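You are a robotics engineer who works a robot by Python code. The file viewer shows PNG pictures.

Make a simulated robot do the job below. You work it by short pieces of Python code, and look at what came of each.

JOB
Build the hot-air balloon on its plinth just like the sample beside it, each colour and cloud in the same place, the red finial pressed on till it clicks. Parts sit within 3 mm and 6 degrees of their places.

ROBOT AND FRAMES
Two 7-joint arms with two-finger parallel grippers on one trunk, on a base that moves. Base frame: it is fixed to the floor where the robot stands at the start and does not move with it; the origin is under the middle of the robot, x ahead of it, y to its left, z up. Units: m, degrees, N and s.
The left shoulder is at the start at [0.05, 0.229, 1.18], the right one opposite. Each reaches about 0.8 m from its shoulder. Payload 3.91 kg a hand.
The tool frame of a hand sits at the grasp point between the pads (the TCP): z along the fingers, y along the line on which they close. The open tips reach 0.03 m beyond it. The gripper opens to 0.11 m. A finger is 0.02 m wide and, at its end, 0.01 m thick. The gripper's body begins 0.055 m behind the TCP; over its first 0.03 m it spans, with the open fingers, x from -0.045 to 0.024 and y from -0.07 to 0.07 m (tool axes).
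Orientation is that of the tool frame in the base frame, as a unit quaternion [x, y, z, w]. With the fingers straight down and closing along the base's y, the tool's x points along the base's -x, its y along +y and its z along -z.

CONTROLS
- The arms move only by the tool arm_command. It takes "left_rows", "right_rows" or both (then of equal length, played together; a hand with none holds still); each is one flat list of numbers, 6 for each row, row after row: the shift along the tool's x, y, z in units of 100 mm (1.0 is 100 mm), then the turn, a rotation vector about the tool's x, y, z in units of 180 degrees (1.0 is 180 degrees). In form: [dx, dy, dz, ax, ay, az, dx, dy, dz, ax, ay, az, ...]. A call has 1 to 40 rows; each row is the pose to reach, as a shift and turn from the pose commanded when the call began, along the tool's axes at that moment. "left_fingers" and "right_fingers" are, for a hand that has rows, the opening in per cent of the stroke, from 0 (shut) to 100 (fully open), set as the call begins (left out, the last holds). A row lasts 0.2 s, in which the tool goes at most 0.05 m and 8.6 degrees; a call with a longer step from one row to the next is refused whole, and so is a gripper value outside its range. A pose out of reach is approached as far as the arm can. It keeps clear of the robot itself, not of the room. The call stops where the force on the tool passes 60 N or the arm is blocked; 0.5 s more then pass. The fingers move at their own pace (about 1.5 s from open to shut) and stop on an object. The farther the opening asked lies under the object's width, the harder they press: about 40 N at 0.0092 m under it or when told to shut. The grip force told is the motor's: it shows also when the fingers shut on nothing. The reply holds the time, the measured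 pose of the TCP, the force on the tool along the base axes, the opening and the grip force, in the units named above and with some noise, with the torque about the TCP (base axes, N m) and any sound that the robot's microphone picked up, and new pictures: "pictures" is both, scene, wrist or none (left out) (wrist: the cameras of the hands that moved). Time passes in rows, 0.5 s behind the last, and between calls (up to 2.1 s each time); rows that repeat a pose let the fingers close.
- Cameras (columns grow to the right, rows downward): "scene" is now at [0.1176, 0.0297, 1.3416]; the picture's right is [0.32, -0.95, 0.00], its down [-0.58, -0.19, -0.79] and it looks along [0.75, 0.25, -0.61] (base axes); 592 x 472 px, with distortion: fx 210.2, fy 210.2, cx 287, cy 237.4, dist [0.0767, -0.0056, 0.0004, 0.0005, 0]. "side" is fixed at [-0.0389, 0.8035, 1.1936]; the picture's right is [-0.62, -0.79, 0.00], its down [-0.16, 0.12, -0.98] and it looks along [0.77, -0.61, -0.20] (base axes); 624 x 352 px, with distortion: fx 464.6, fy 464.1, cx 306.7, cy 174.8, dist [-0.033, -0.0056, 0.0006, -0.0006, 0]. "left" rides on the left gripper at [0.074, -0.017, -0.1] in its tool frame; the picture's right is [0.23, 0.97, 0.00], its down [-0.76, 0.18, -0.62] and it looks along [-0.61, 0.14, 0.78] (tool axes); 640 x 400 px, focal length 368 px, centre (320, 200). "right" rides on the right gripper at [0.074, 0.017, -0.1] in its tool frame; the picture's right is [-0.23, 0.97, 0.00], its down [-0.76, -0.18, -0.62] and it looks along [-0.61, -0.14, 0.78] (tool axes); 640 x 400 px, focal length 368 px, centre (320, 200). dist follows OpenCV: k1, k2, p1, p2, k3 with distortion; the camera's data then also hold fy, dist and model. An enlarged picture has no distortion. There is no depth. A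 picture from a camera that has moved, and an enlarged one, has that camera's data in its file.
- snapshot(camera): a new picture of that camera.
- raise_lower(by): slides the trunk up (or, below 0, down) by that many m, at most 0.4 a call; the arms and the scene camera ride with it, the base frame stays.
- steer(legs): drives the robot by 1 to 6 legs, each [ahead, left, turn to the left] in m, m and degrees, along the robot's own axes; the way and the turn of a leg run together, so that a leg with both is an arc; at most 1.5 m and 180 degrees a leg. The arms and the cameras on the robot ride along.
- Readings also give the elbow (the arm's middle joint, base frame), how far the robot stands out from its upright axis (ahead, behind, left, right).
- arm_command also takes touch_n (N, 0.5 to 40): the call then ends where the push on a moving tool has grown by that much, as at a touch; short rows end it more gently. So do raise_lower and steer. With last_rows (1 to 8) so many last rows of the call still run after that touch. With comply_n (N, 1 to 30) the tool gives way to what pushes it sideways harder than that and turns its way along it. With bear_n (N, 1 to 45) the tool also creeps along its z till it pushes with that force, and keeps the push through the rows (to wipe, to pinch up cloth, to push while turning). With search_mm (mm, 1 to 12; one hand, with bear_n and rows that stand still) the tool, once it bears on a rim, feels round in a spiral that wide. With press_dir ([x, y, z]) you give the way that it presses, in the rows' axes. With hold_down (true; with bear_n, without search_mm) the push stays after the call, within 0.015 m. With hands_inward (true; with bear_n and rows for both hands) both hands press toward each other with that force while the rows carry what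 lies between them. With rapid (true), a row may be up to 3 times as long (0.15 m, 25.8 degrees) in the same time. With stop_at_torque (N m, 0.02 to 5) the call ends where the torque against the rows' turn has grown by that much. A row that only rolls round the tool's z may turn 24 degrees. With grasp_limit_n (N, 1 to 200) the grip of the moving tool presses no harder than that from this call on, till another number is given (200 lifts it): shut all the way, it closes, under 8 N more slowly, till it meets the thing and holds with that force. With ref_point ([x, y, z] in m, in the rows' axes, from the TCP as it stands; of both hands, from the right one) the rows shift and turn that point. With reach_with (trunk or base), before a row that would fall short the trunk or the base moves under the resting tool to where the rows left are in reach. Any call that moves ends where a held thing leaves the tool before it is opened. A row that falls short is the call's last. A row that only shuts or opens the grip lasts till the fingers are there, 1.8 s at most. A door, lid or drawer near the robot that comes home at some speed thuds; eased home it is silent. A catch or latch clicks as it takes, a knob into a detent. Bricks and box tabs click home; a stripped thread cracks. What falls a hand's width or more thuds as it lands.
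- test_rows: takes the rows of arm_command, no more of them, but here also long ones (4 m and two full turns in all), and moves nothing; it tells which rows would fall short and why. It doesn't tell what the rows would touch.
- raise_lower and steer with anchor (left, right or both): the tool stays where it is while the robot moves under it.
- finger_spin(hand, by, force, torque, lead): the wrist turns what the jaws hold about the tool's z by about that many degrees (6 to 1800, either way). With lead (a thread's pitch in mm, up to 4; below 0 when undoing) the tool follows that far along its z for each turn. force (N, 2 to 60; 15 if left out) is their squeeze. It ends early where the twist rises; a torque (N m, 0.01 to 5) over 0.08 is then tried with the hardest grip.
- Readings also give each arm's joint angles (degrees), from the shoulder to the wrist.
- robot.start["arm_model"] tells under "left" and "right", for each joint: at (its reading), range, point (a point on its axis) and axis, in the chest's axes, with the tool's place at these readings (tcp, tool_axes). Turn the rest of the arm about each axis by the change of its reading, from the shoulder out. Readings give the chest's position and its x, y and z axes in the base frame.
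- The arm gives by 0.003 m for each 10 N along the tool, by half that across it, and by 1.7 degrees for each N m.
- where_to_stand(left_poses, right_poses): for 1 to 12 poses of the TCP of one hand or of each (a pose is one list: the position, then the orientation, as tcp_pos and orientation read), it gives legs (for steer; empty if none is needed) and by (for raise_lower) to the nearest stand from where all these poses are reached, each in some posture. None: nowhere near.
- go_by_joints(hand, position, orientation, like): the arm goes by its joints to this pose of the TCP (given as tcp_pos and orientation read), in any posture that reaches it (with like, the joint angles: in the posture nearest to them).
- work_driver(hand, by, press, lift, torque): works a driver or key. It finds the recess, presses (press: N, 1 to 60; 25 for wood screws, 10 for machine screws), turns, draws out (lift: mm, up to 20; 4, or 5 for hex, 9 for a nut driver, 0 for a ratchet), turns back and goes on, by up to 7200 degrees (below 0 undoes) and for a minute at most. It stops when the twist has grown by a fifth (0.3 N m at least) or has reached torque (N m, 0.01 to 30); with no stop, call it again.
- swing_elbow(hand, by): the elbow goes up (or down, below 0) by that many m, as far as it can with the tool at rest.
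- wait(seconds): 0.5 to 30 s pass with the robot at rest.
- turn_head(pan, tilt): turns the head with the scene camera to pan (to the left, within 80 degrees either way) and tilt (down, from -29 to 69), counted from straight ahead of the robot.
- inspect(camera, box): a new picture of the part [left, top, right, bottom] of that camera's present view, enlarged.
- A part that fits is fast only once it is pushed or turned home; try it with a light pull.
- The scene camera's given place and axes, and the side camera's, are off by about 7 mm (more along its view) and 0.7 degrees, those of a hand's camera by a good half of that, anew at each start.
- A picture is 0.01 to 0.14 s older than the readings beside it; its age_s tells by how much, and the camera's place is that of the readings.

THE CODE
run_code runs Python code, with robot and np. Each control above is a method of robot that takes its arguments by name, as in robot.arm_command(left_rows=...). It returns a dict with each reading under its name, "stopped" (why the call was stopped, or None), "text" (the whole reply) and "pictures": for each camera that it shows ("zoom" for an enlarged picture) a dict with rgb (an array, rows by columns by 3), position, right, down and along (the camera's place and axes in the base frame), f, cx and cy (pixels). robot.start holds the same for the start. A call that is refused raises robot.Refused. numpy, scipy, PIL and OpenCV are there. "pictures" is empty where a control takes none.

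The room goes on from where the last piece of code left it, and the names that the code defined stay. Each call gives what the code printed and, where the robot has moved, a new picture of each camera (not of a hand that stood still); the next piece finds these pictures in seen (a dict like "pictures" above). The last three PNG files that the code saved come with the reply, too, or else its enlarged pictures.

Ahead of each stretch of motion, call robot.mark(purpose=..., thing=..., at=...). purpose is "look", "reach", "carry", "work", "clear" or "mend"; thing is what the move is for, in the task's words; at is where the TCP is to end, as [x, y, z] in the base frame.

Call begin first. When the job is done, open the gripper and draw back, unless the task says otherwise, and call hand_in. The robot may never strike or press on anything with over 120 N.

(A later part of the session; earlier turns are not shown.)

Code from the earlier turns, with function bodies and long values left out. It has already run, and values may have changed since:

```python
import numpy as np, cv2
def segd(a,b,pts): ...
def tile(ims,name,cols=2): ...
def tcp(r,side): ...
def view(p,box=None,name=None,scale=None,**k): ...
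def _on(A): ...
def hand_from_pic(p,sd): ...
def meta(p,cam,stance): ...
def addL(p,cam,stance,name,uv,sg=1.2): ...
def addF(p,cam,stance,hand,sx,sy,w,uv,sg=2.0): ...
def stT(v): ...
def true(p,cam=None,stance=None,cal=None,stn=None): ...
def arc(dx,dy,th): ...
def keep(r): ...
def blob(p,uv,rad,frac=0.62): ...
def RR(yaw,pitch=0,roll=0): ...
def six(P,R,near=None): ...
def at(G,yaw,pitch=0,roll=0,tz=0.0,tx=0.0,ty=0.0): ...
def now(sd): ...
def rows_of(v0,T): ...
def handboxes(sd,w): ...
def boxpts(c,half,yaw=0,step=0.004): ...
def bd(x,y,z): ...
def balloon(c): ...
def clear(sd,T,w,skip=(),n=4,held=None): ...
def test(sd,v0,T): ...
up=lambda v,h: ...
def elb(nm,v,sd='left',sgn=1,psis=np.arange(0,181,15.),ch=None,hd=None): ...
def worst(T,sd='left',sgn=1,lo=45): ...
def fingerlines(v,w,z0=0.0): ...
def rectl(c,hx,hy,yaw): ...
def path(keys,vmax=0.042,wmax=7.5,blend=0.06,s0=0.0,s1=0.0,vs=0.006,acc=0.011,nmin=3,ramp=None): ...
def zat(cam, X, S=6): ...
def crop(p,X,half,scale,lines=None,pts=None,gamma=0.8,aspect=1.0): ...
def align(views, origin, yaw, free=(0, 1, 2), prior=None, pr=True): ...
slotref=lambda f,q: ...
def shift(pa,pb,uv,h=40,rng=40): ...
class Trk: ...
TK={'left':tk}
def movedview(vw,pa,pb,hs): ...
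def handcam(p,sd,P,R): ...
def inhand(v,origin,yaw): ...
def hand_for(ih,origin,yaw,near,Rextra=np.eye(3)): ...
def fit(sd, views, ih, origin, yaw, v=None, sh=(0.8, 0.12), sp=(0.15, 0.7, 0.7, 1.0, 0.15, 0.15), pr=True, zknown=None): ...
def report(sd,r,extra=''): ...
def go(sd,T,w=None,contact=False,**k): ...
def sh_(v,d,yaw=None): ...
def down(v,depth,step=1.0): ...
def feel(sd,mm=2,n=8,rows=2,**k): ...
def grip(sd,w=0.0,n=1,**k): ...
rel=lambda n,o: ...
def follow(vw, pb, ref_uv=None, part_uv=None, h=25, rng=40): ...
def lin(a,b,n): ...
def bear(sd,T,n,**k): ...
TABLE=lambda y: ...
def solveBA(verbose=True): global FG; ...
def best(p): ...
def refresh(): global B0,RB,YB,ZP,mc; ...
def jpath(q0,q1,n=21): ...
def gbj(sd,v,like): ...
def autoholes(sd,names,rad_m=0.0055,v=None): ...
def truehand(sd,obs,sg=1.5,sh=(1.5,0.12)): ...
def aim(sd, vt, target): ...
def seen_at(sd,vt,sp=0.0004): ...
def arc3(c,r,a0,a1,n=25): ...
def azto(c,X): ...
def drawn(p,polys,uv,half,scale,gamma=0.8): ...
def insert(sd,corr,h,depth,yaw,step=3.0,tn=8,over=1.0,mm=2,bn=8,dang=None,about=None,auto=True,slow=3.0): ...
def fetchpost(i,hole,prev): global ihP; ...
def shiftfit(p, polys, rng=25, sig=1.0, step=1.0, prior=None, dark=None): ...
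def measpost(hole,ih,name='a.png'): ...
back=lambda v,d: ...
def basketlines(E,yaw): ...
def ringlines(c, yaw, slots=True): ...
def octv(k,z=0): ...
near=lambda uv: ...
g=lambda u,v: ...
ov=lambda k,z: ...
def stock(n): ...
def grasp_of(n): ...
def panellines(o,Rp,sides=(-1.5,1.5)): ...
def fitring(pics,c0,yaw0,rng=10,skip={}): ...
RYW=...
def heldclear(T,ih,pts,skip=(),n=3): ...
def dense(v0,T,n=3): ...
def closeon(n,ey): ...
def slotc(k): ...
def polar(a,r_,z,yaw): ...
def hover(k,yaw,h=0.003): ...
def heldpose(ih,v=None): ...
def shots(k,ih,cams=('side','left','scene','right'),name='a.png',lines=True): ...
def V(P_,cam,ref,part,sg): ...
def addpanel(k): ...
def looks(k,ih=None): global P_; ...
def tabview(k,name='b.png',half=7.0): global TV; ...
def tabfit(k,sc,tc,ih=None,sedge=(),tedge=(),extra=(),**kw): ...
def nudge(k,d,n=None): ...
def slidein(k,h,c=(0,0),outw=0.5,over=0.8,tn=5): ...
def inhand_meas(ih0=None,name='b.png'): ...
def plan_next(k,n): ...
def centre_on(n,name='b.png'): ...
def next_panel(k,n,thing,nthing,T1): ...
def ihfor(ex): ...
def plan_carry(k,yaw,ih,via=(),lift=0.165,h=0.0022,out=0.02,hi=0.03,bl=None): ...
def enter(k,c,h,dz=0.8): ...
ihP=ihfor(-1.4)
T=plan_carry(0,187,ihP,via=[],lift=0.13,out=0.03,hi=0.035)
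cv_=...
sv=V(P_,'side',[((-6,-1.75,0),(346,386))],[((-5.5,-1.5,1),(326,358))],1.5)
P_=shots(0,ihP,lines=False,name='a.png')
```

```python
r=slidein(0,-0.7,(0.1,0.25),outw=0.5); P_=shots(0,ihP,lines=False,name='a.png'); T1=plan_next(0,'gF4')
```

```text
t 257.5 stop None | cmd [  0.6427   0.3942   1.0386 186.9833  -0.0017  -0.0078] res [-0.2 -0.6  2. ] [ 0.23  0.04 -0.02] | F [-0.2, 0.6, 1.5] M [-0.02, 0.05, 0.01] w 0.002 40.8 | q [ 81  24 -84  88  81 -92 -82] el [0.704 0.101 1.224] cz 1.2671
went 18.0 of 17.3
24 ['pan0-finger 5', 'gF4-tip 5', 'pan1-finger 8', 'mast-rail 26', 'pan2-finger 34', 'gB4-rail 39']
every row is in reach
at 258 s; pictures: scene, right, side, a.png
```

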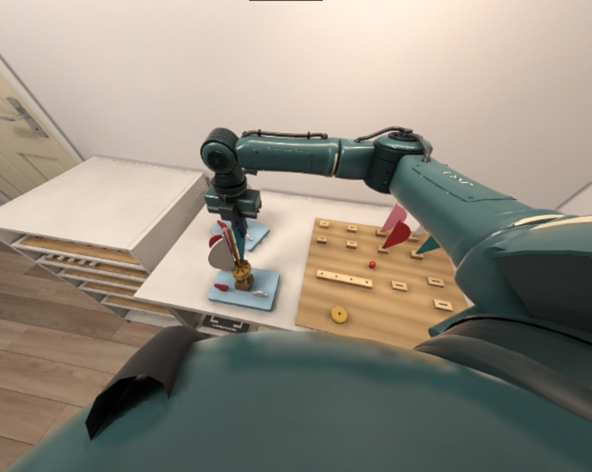

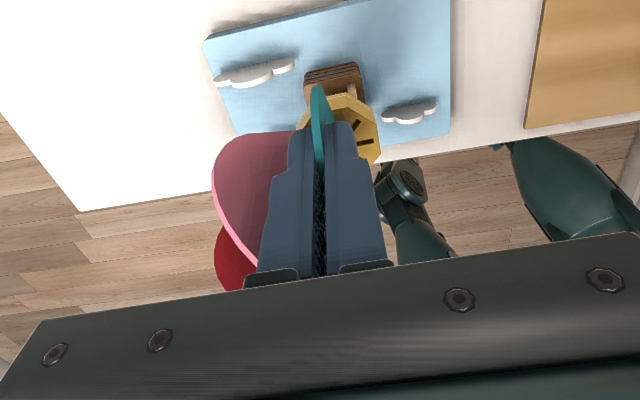

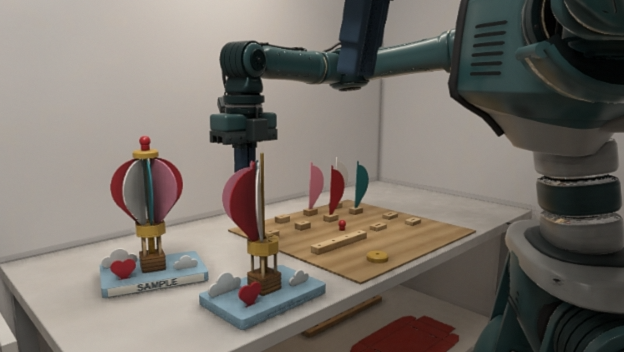

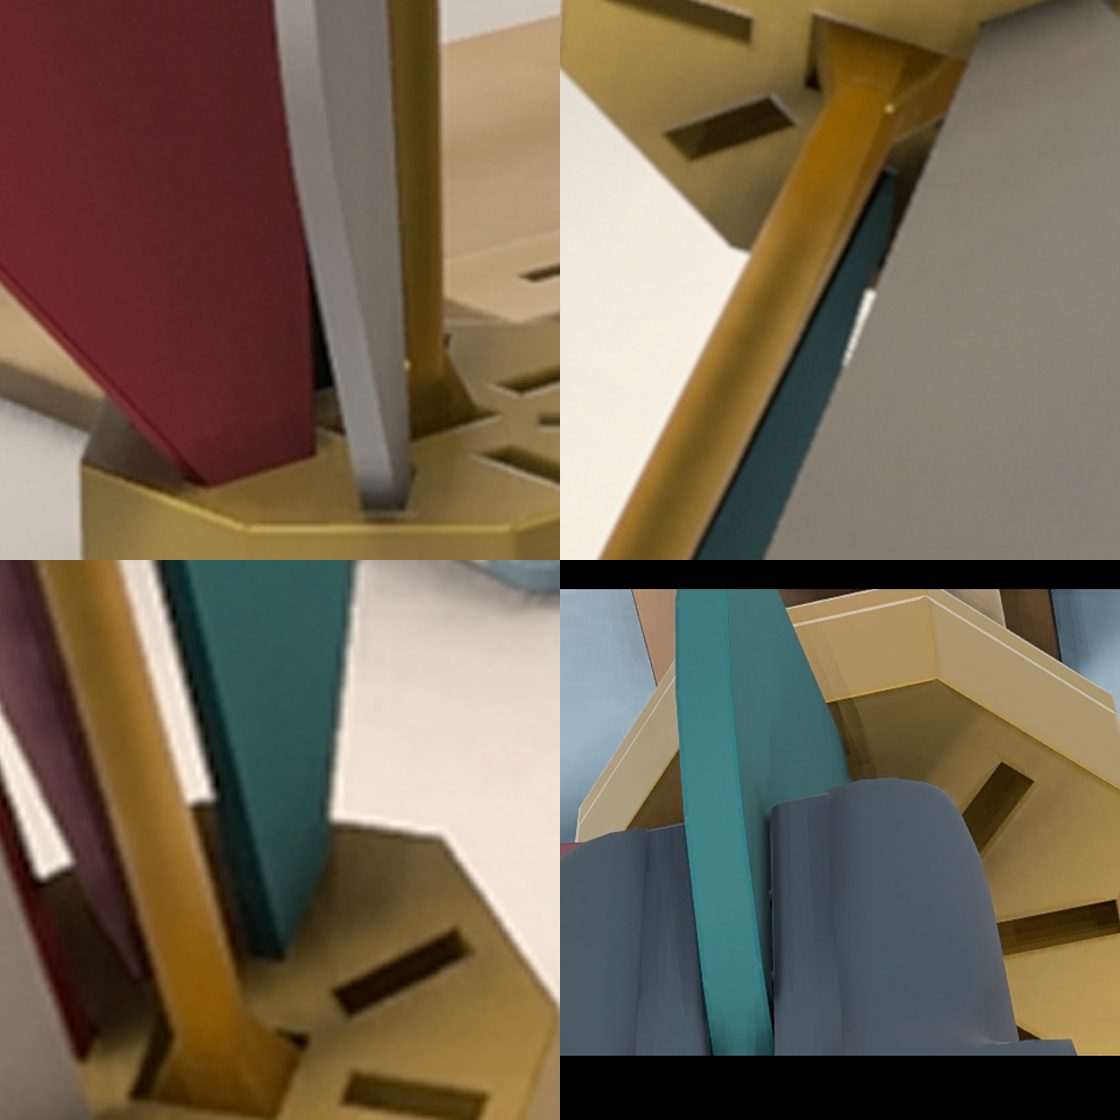

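```python
ey,ex=next_panel(0,'gF4','teal panel','second teal panel',T1); print(ey,ex)
```

```text
t 258.4 stop None | cmd [  0.6427   0.3942   1.0386 186.9833  -0.0017  -0.0078]  | F [-0.7, -0.7, 0.2] M [0.01, 0.01, -0.03] w 0.0119 0.0 | q [ 81  24 -84  88  81 -92 -82] el [0.703 0.098 1.222] cz 1.267
t 263.7 stop None | cmd [ 0.8825 -0.1438  0.9514 95.2535  1.9987 -0.0005] res [ 0.5 -0.6  0.6] [-0.   -0.01 -0.03] | F [0.9, 0.4, -0.7] M [0.0, -0.01, 0.01] w 0.0119 0.2 | q [ 62  93 -88  77 100 -65 -72] el [ 0.621 -0.243  1.263] cz 1.2631
panel off: across 0.62, along -0.78 mm, q 1.09
0.6286373996981351 -0.7785475356711545
at 264 s; pictures: scene, right, side, c.png, b.png
```

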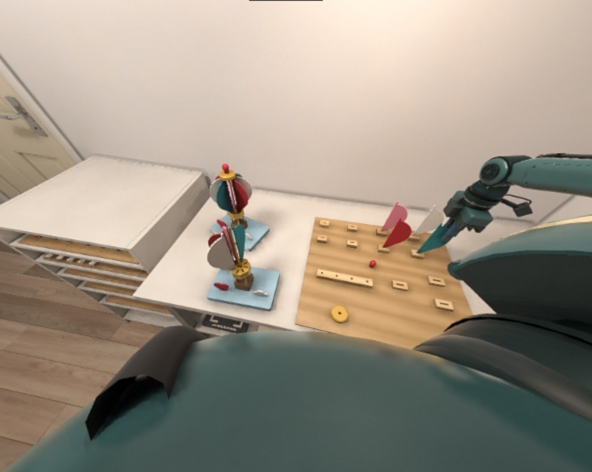

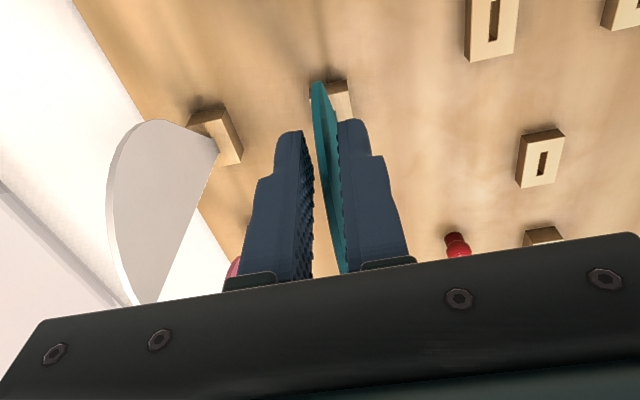

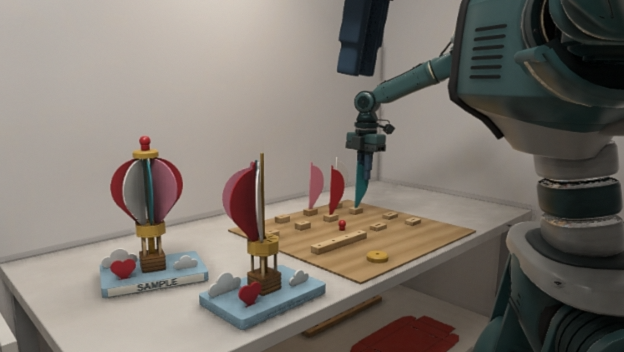

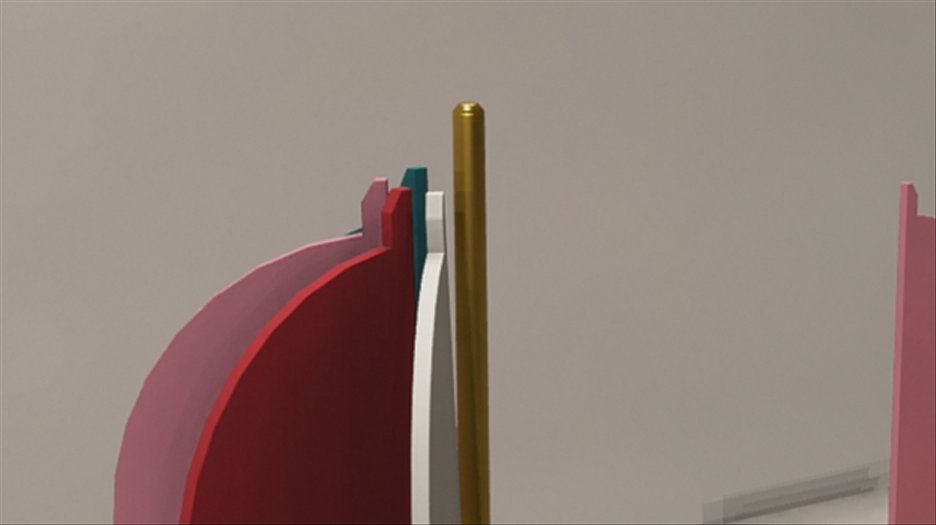

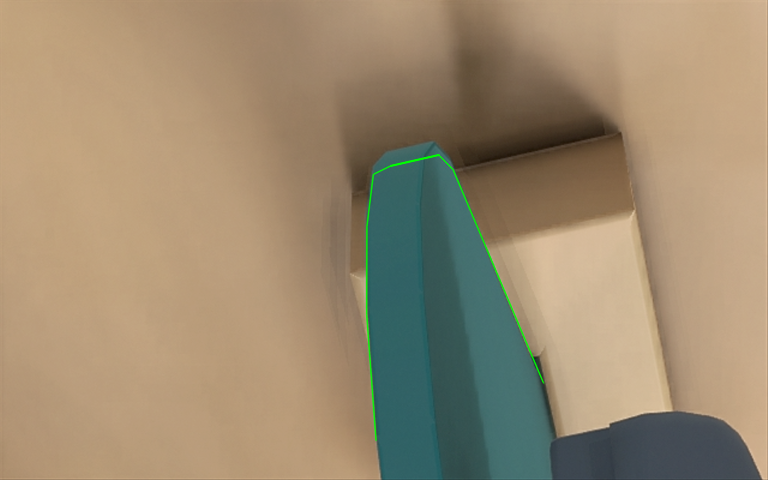

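```python
r=closeon('gF4',ey); ihP=ihfor(0.0)
T=plan_carry(4,7,ihP,via=[polar(-112,0.125,1.09,28)],lift=0.12,out=0.03,hi=0.03)
```

```text
t 264.6 stop None | cmd [ 0.882  -0.1439  0.9515 95.254   1.997   0.    ] res [ 0.8 -0.8  0.5] [-0.05  0.04  0.01] | F [0.5, -0.3, -0.8] M [-0.03, 0.01, 0.0] w 0.0021 40.2 | q [ 62  93 -88  77 100 -65 -72] el [ 0.621 -0.243  1.263] cz 1.2631
25 ['pan3-tip 14', 'mast-tip 32', 'pan2-finger 33', 'gB4-rail 40', 'pan1-tip 42'] 
 early ['hgF4 14', 'gF3 29', 'board 33', 'ringP 65', 'hgB4 68', 'gB4 77'] 
 late ['ringP 4', 'pan3 6', 'mast 9', 'pan2 14', 'pan1 20', 'pan0 23']
every row is in reach
at 265 s; pictures: scene, right, side
```

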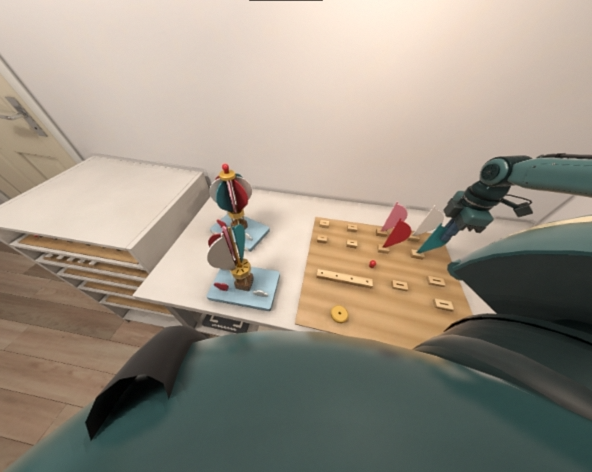

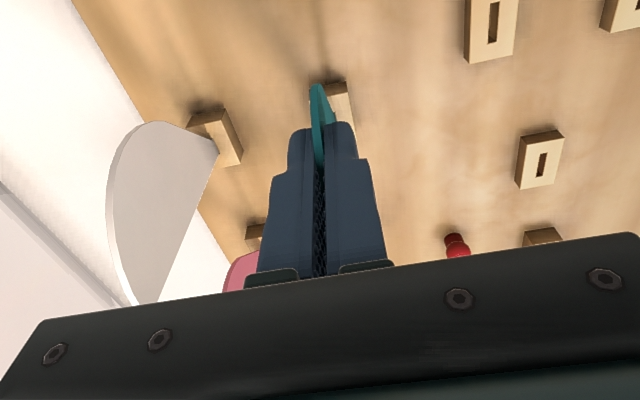

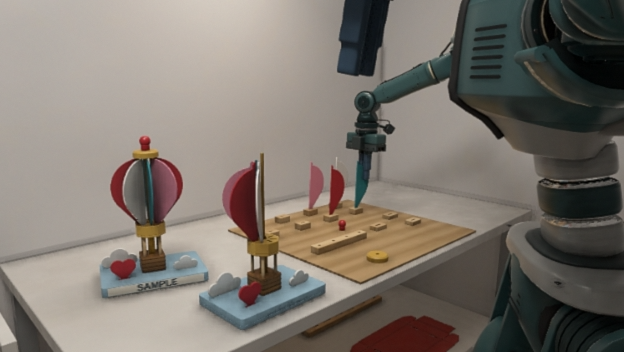

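```python
T[-3:,2]+=0.0004
robot.mark(purpose='carry',thing='second teal panel',at=[float(x) for x in T[-1][:3]-[0,0,0.0205]])
r=go('right',T); tabview(4); P_=shots(4,ihP,lines=False,name='a.png')
```

```text
t 270.1 stop None | cmd [0.5519 0.3835 1.0593 6.9869 0.0035 0.0029] res [-0.7 -1.8  0.6] [ 0.11 -0.21  0.14] | F [-0.6, -0.2, -0.5] M [0.0, 0.0, 0.01] w 0.0021 40.0 | q [ 81  20 -82 102  82 -97 115] el [0.693 0.121 1.217] cz 1.2608
at 270 s; pictures: scene, right, side, b.png, a.png
```

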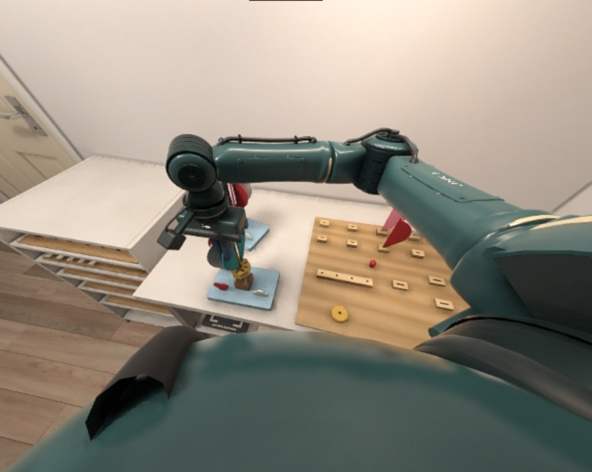

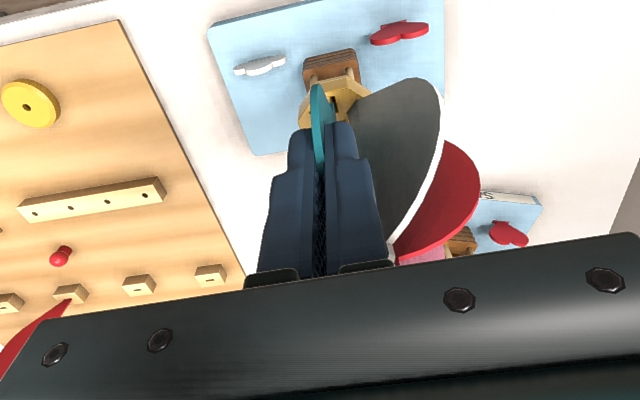

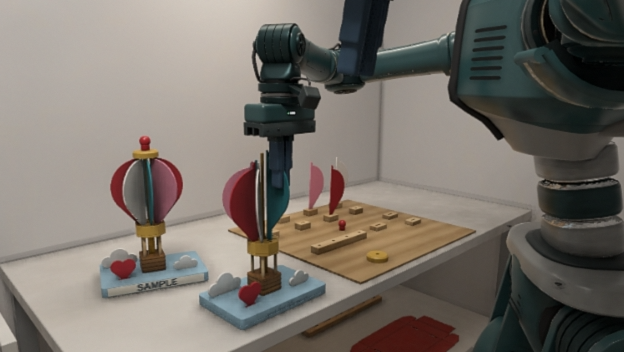

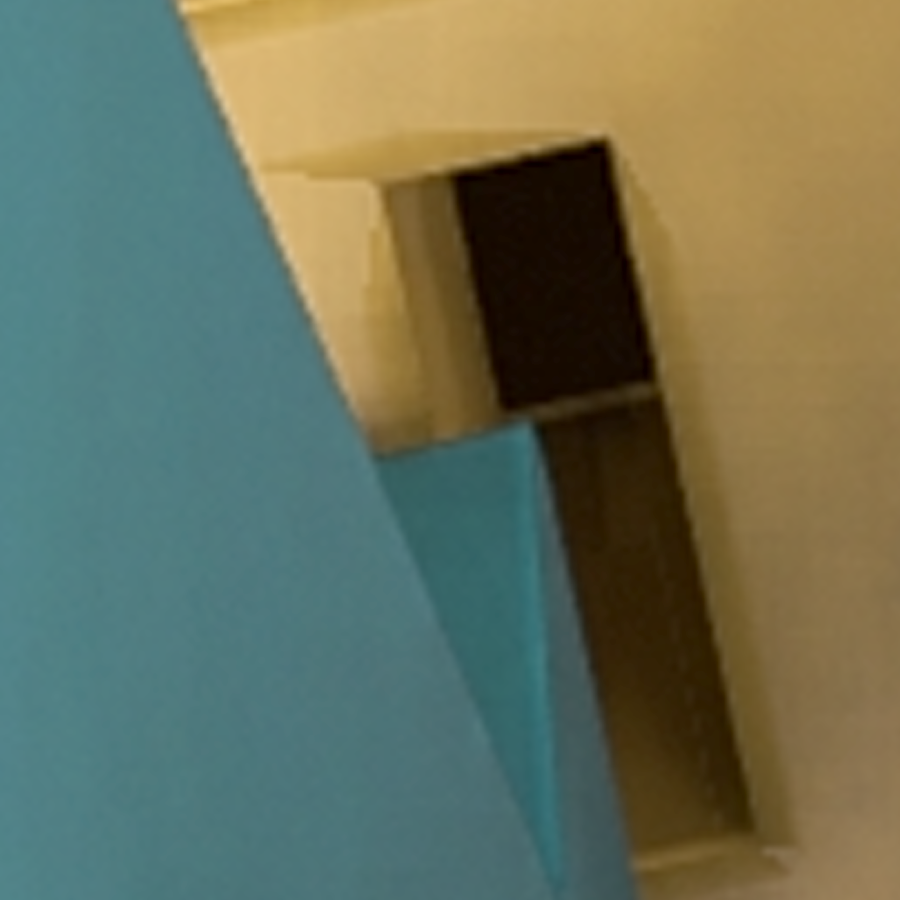

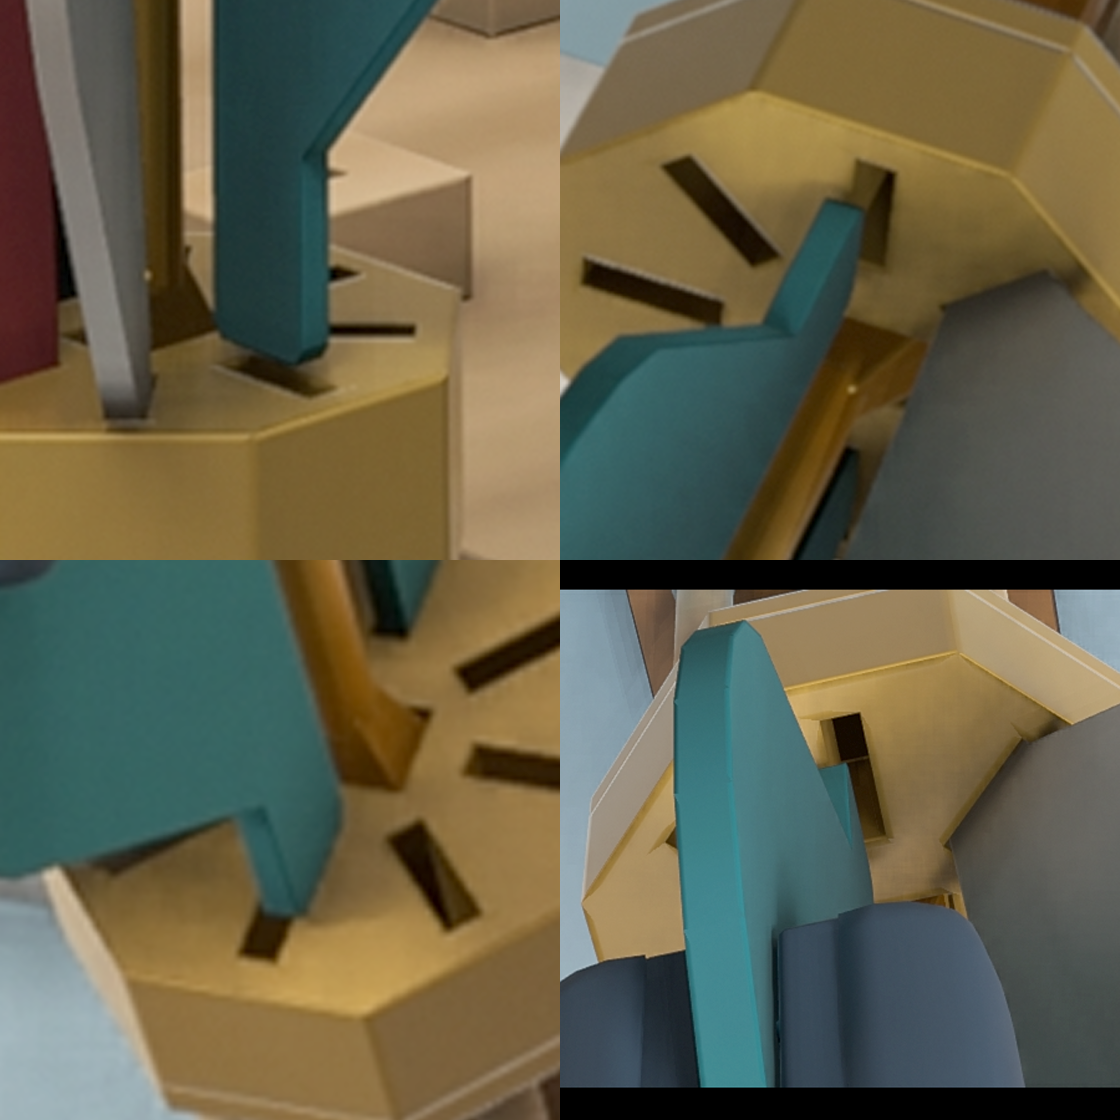

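```python
sv=V(P_,'side',[((6,-1.75,0),(312,397)),((6,1.75,0),(336,389)),((-6,-1.75,0),(217,366))],[((5.5,-1.5,1),(304,353)),((5.5,1.5,1),(328,345)),((-5.5,-1.5,1),(215,326)),((5.6,-1.5,18.2),(305,161))],1.0)
lv=V(P_,'left',[((6,1.75,0),(857,159)),((6,-1.75,0),(896,173)),((-6,-1.75,0),(885,268))],[((5.5,1.5,1),(827,198)),((5.5,-1.5,1),(861,209)),((5.6,-1.5,18.2),(793,337))],1.2)
d,ih2,vt=tabfit(4,(608,137),(530,421),ih=ihP,sedge=[(752,830)],tedge=[(636,895)],extra=[sv,lv],sp=(0.5,0.3,0.5,0.3,0.5,0.5),sh=(1.5,0.12))
```

```text
offset [-2.44  1.61  1.81 -0.15 -0.    0.17] +- [0.15 0.07 0.23 0.3  0.44 0.42] | rms 0.56 max 1.4 hand [ 1.95 -1.43 -0.96  0.   -0.02  0.02] part [-0.68 -0.08  0.08 -0.15 -0.03  0.15]
at 270 s; pictures: none, as the robot has not moved
```

```python
r=enter(4,(2.6,-1.72),1.8,dz=0.9); P_=shots(4,ihP,lines=False,name='a.png')
```

```text
t 271.9 stop stopped in row 5 (right hand): the force on the tool changed by as much as was asked; the commanded pose now lies on the row's line, as far along as the tool got | cmd [0.5498 0.3845 1.0587 6.9889 0.007  0.0041] res [-0.8 -0.7  0.4] [ 0.09 -0.21  0.14] | F [-0.2, -0.6, 1.4] M [-0.01, -0.01, 0.03] w 0.0021 40.3 | q [ 81  20 -82 101  82 -97 115] el [0.692 0.121 1.215] cz 1.2608
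  >> ["stopped in row 5 (right hand): the force on the tool changed by as much as was asked; the commanded pose now lies on the row's line, as far along as the tool got"]
at 272 s; pictures: scene, side, b.png, a.png
```

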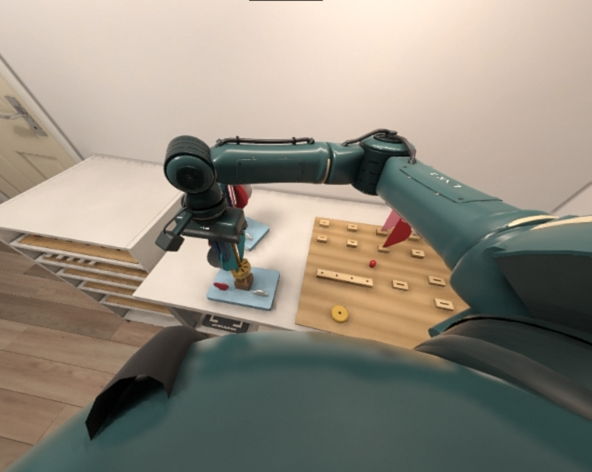

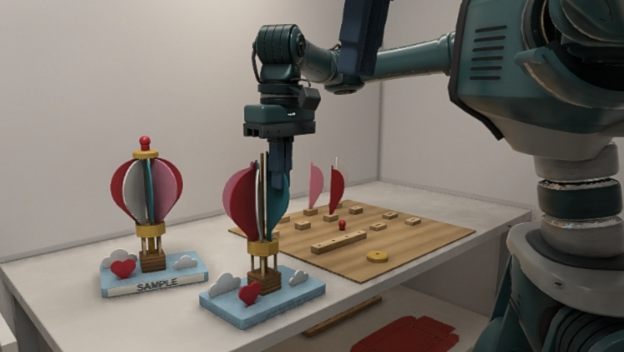

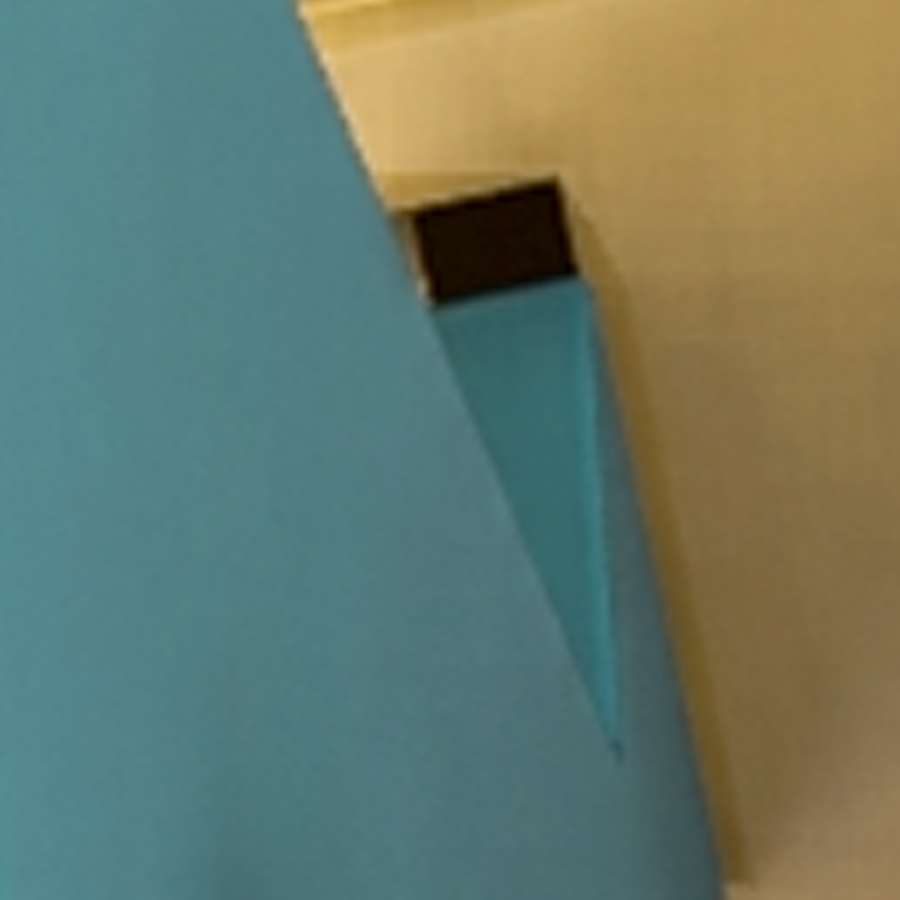

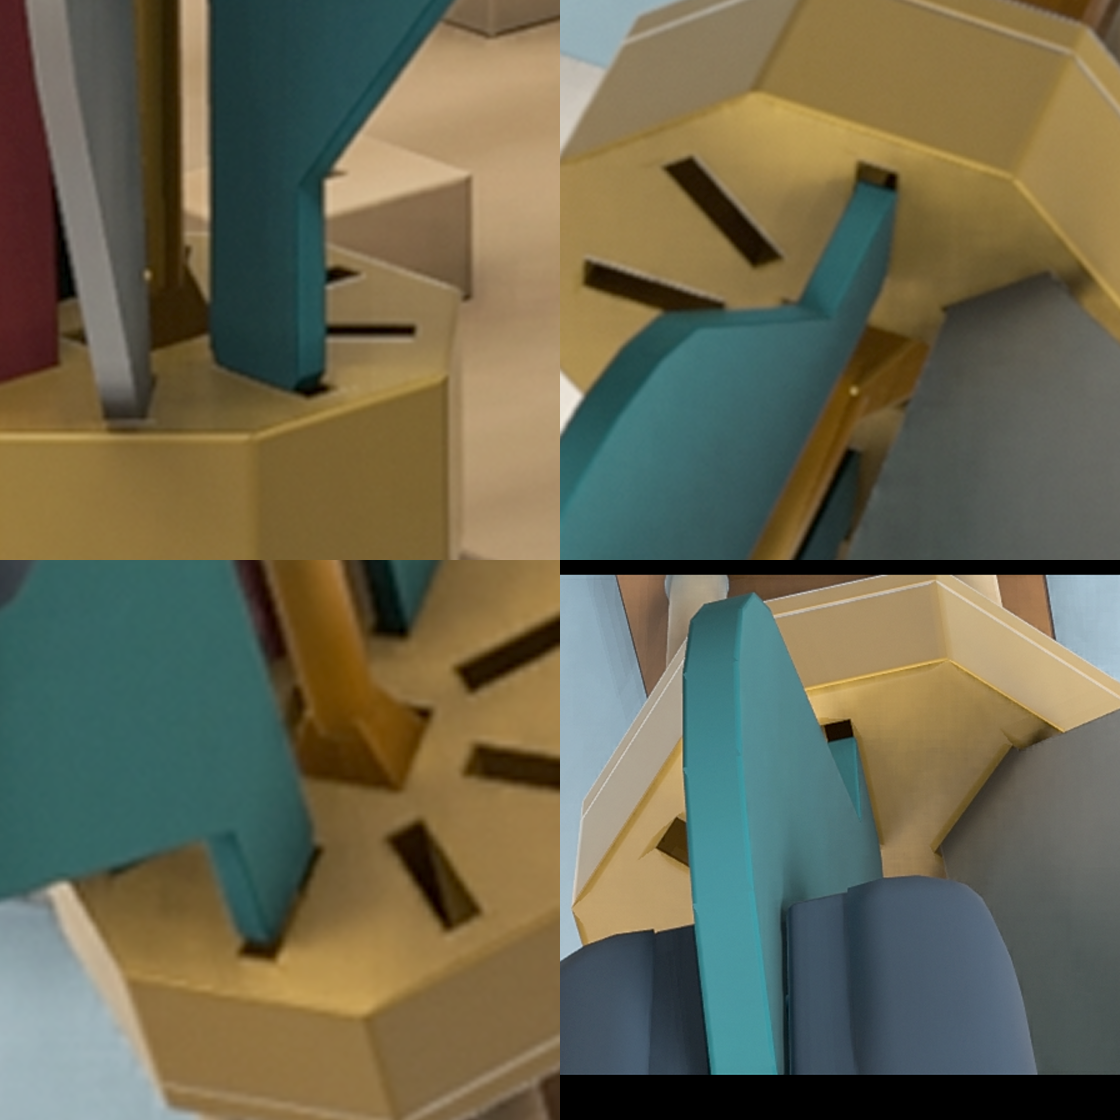

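```python
e=sh_(T[-1],[2.6,-1.72,-1.9],RYW+180); TK['right'].P=e[:3].copy()
def reenter(k,c,dz=0.6):
    v0=TK['right'].v(); c=np.array(c,float)
    r=go('right',[sh_(v0,x,RYW+45*k) for x in [np.r_[c*0.2,0.8],np.r_[c*0.8,0.9],np.r_[c,0.4],np.r_[c,-0.1],np.r_[c,-dz]]],touch_n=4,contact=True); tabview(k); return r
r=reenter(4,(0.6,0.4)); P_=shots(4,ihP,lines=False,name='a.png')
```

```text
t 273.0 stop None | cmd [0.5492 0.3841 1.0569 6.9905 0.0112 0.0064] res [ 0.5 -0.6  2.3] [ 0.16 -0.28  0.13] | F [-0.7, -0.5, 2.4] M [0.01, -0.05, 0.01] w 0.0021 40.0 | q [ 81  20 -82 101  82 -97 115] el [0.694 0.122 1.216] cz 1.2609
at 273 s; pictures: scene, side, b.png, a.png
```

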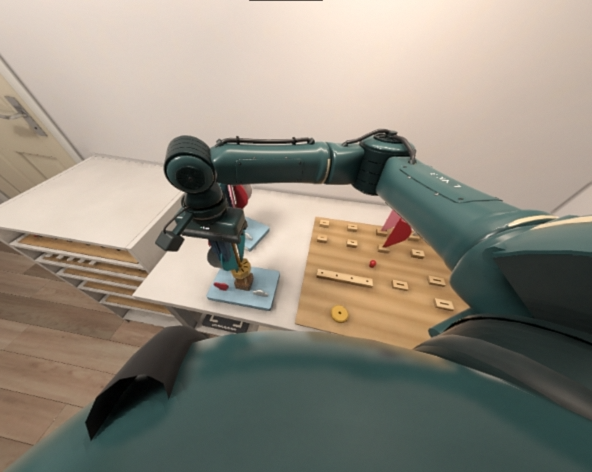

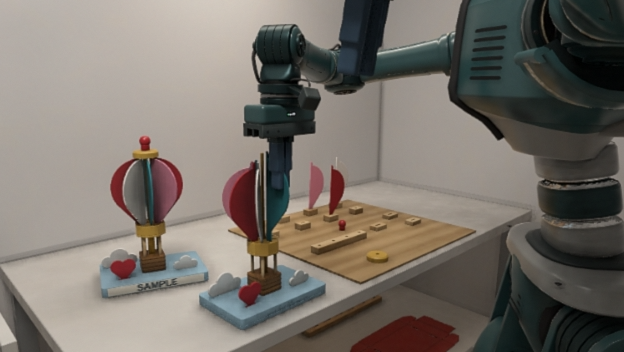

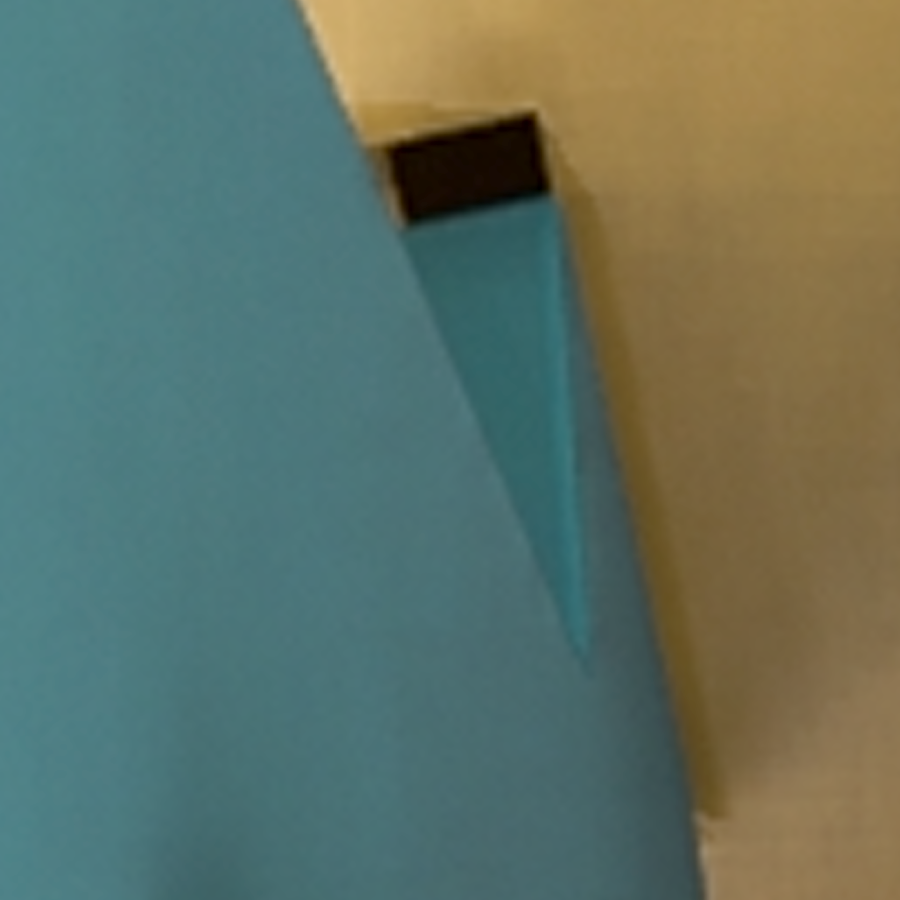

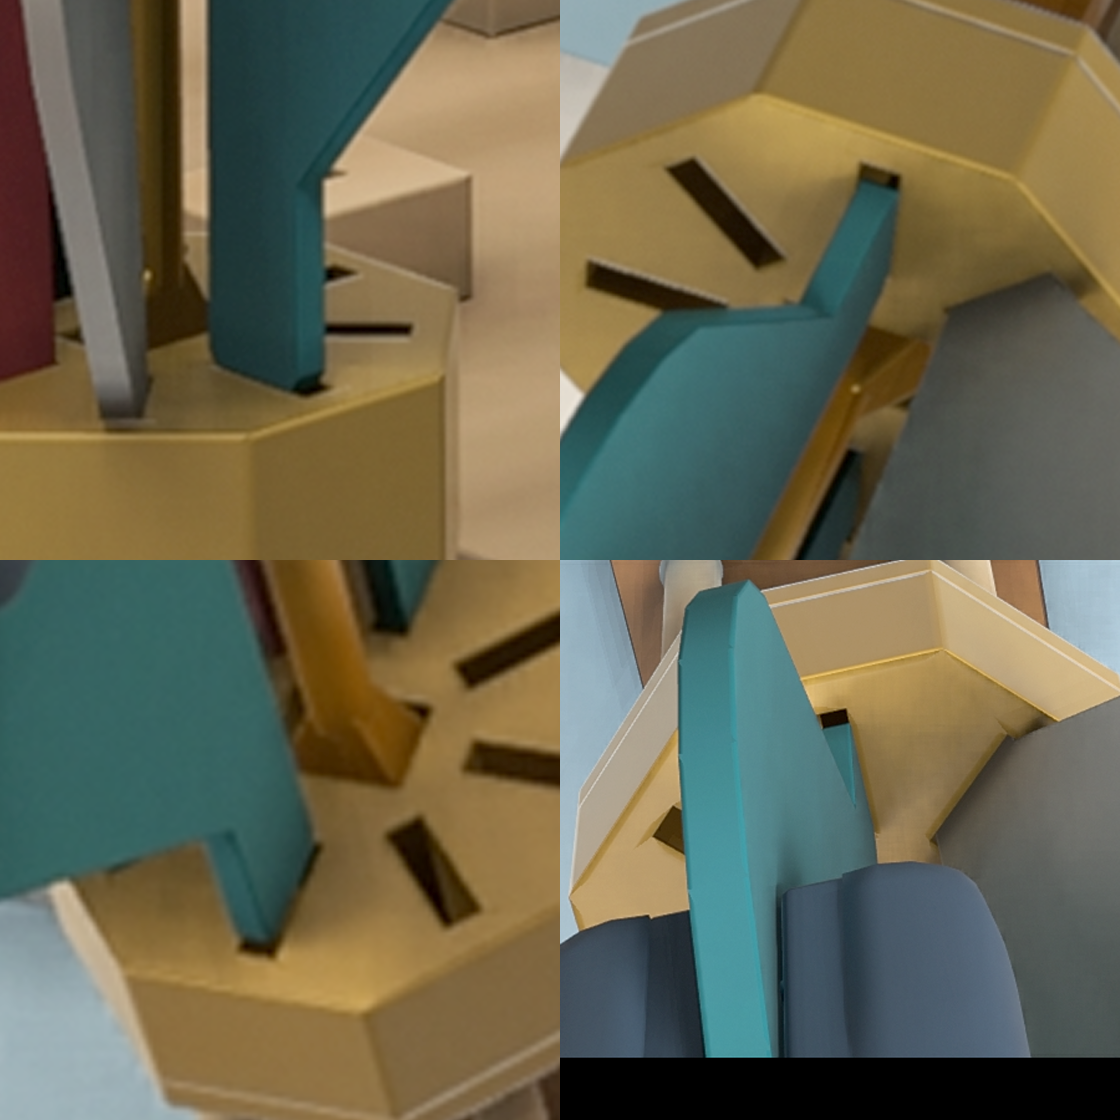

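```python
v0=TK['right'].v(); r=go('right',[sh_(v0,x,RYW+180) for x in [[0.2,0.35,0.2],[0.4,0.7,0.2],[0.5,1.0,0.1]]],touch_n=4,contact=True); tabview(4); P_=shots(4,ihP,lines=False,name='a.png')
```

```text
t 273.8 stop None | cmd [0.5489 0.383  1.0571 6.9937 0.017  0.0093] res [-0.2 -0.5  1.6] [ 0.22 -0.37  0.25] | F [0.1, 0.4, 1.0] M [0.03, -0.01, -0.03] w 0.0021 39.8 | q [ 81  20 -82 102  82 -97 115] el [0.694 0.122 1.216] cz 1.2608
at 274 s; pictures: scene, side, b.png, a.png
```

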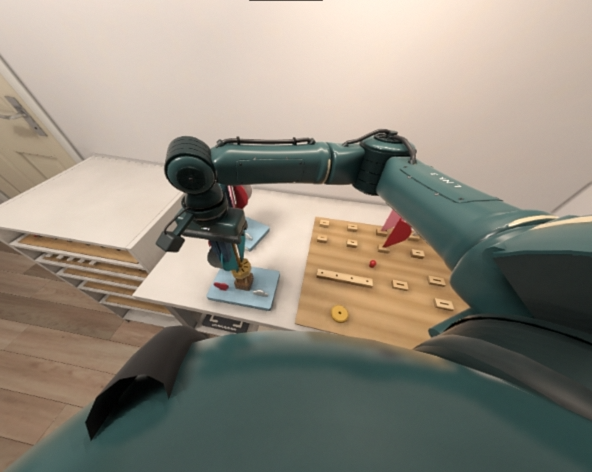

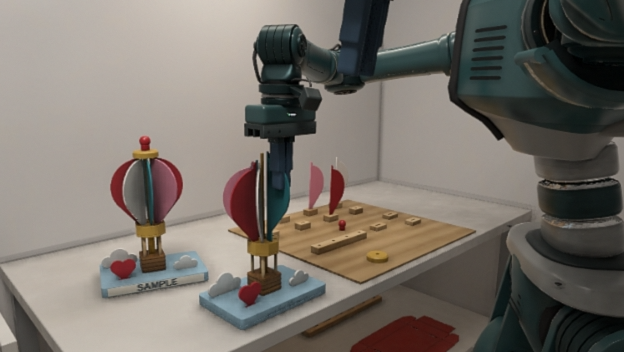

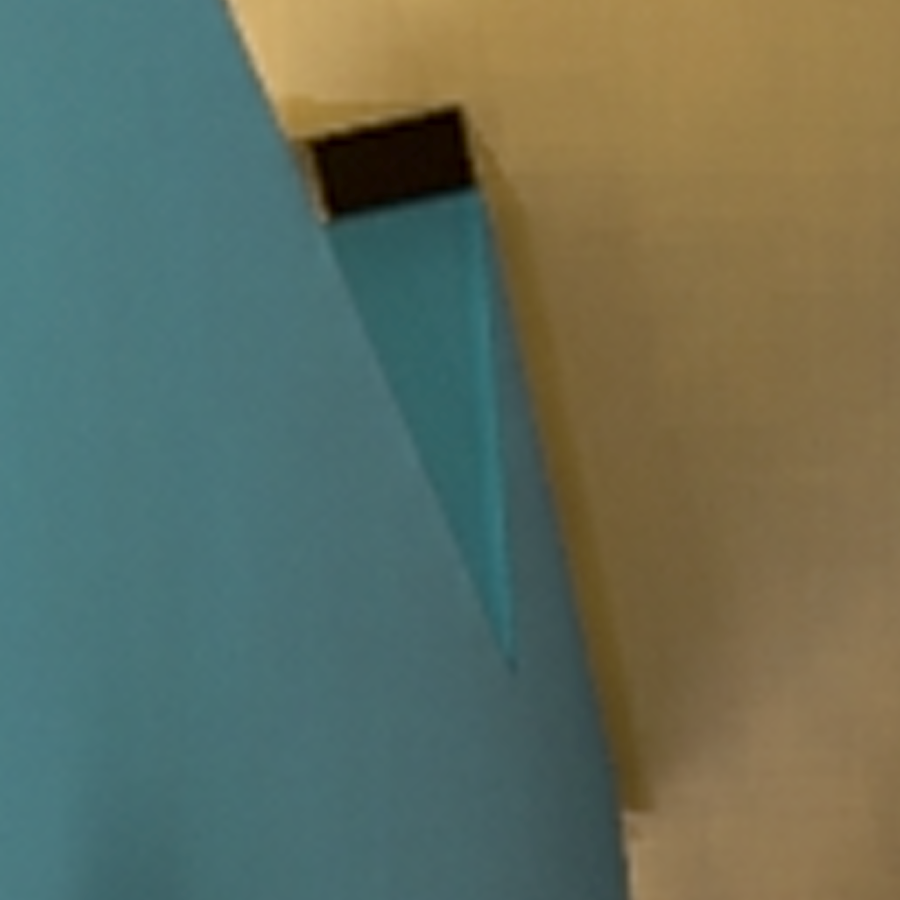

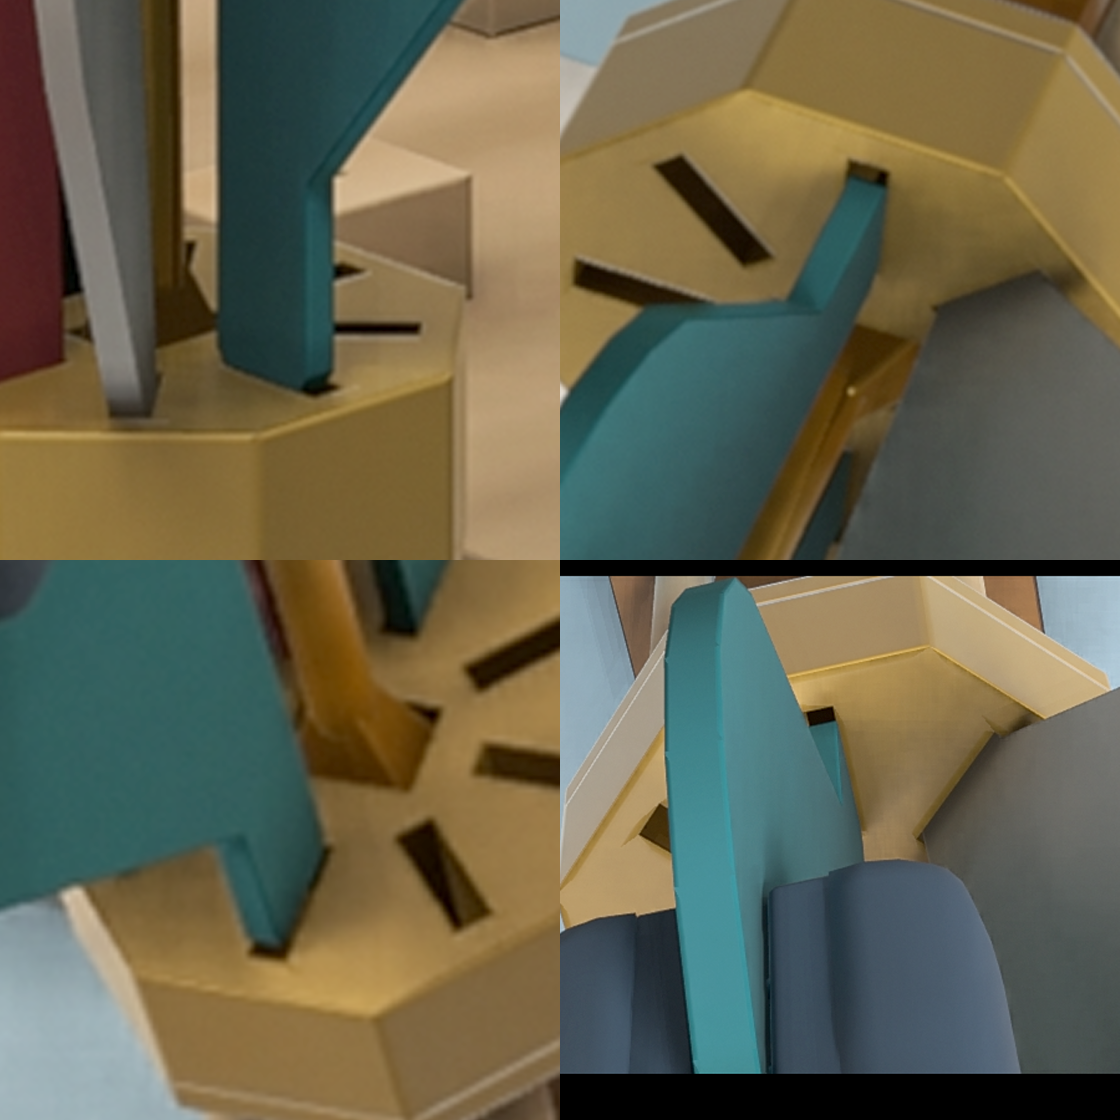

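```python
v0=TK['right'].v(); r=go('right',[sh_(v0,x,RYW+180) for x in [[0,0,0.9],[0.1,0.05,1.2],[0.4,0.25,1.1]]],contact=True); tabview(4); P_=shots(4,ihP,lines=False,name='a.png')
```

```text
t 274.5 stop None | cmd [0.5486 0.3827 1.0582 6.9959 0.0211 0.0109] res [ 0.1 -0.1  0.6] [ 0.13 -0.26  0.18] | F [0.1, -0.5, 0.5] M [0.02, -0.02, -0.05] w 0.0021 39.9 | q [ 81  20 -82 102  82 -97 115] el [0.694 0.122 1.216] cz 1.2608
at 275 s; pictures: scene, side, b.png, a.png
```

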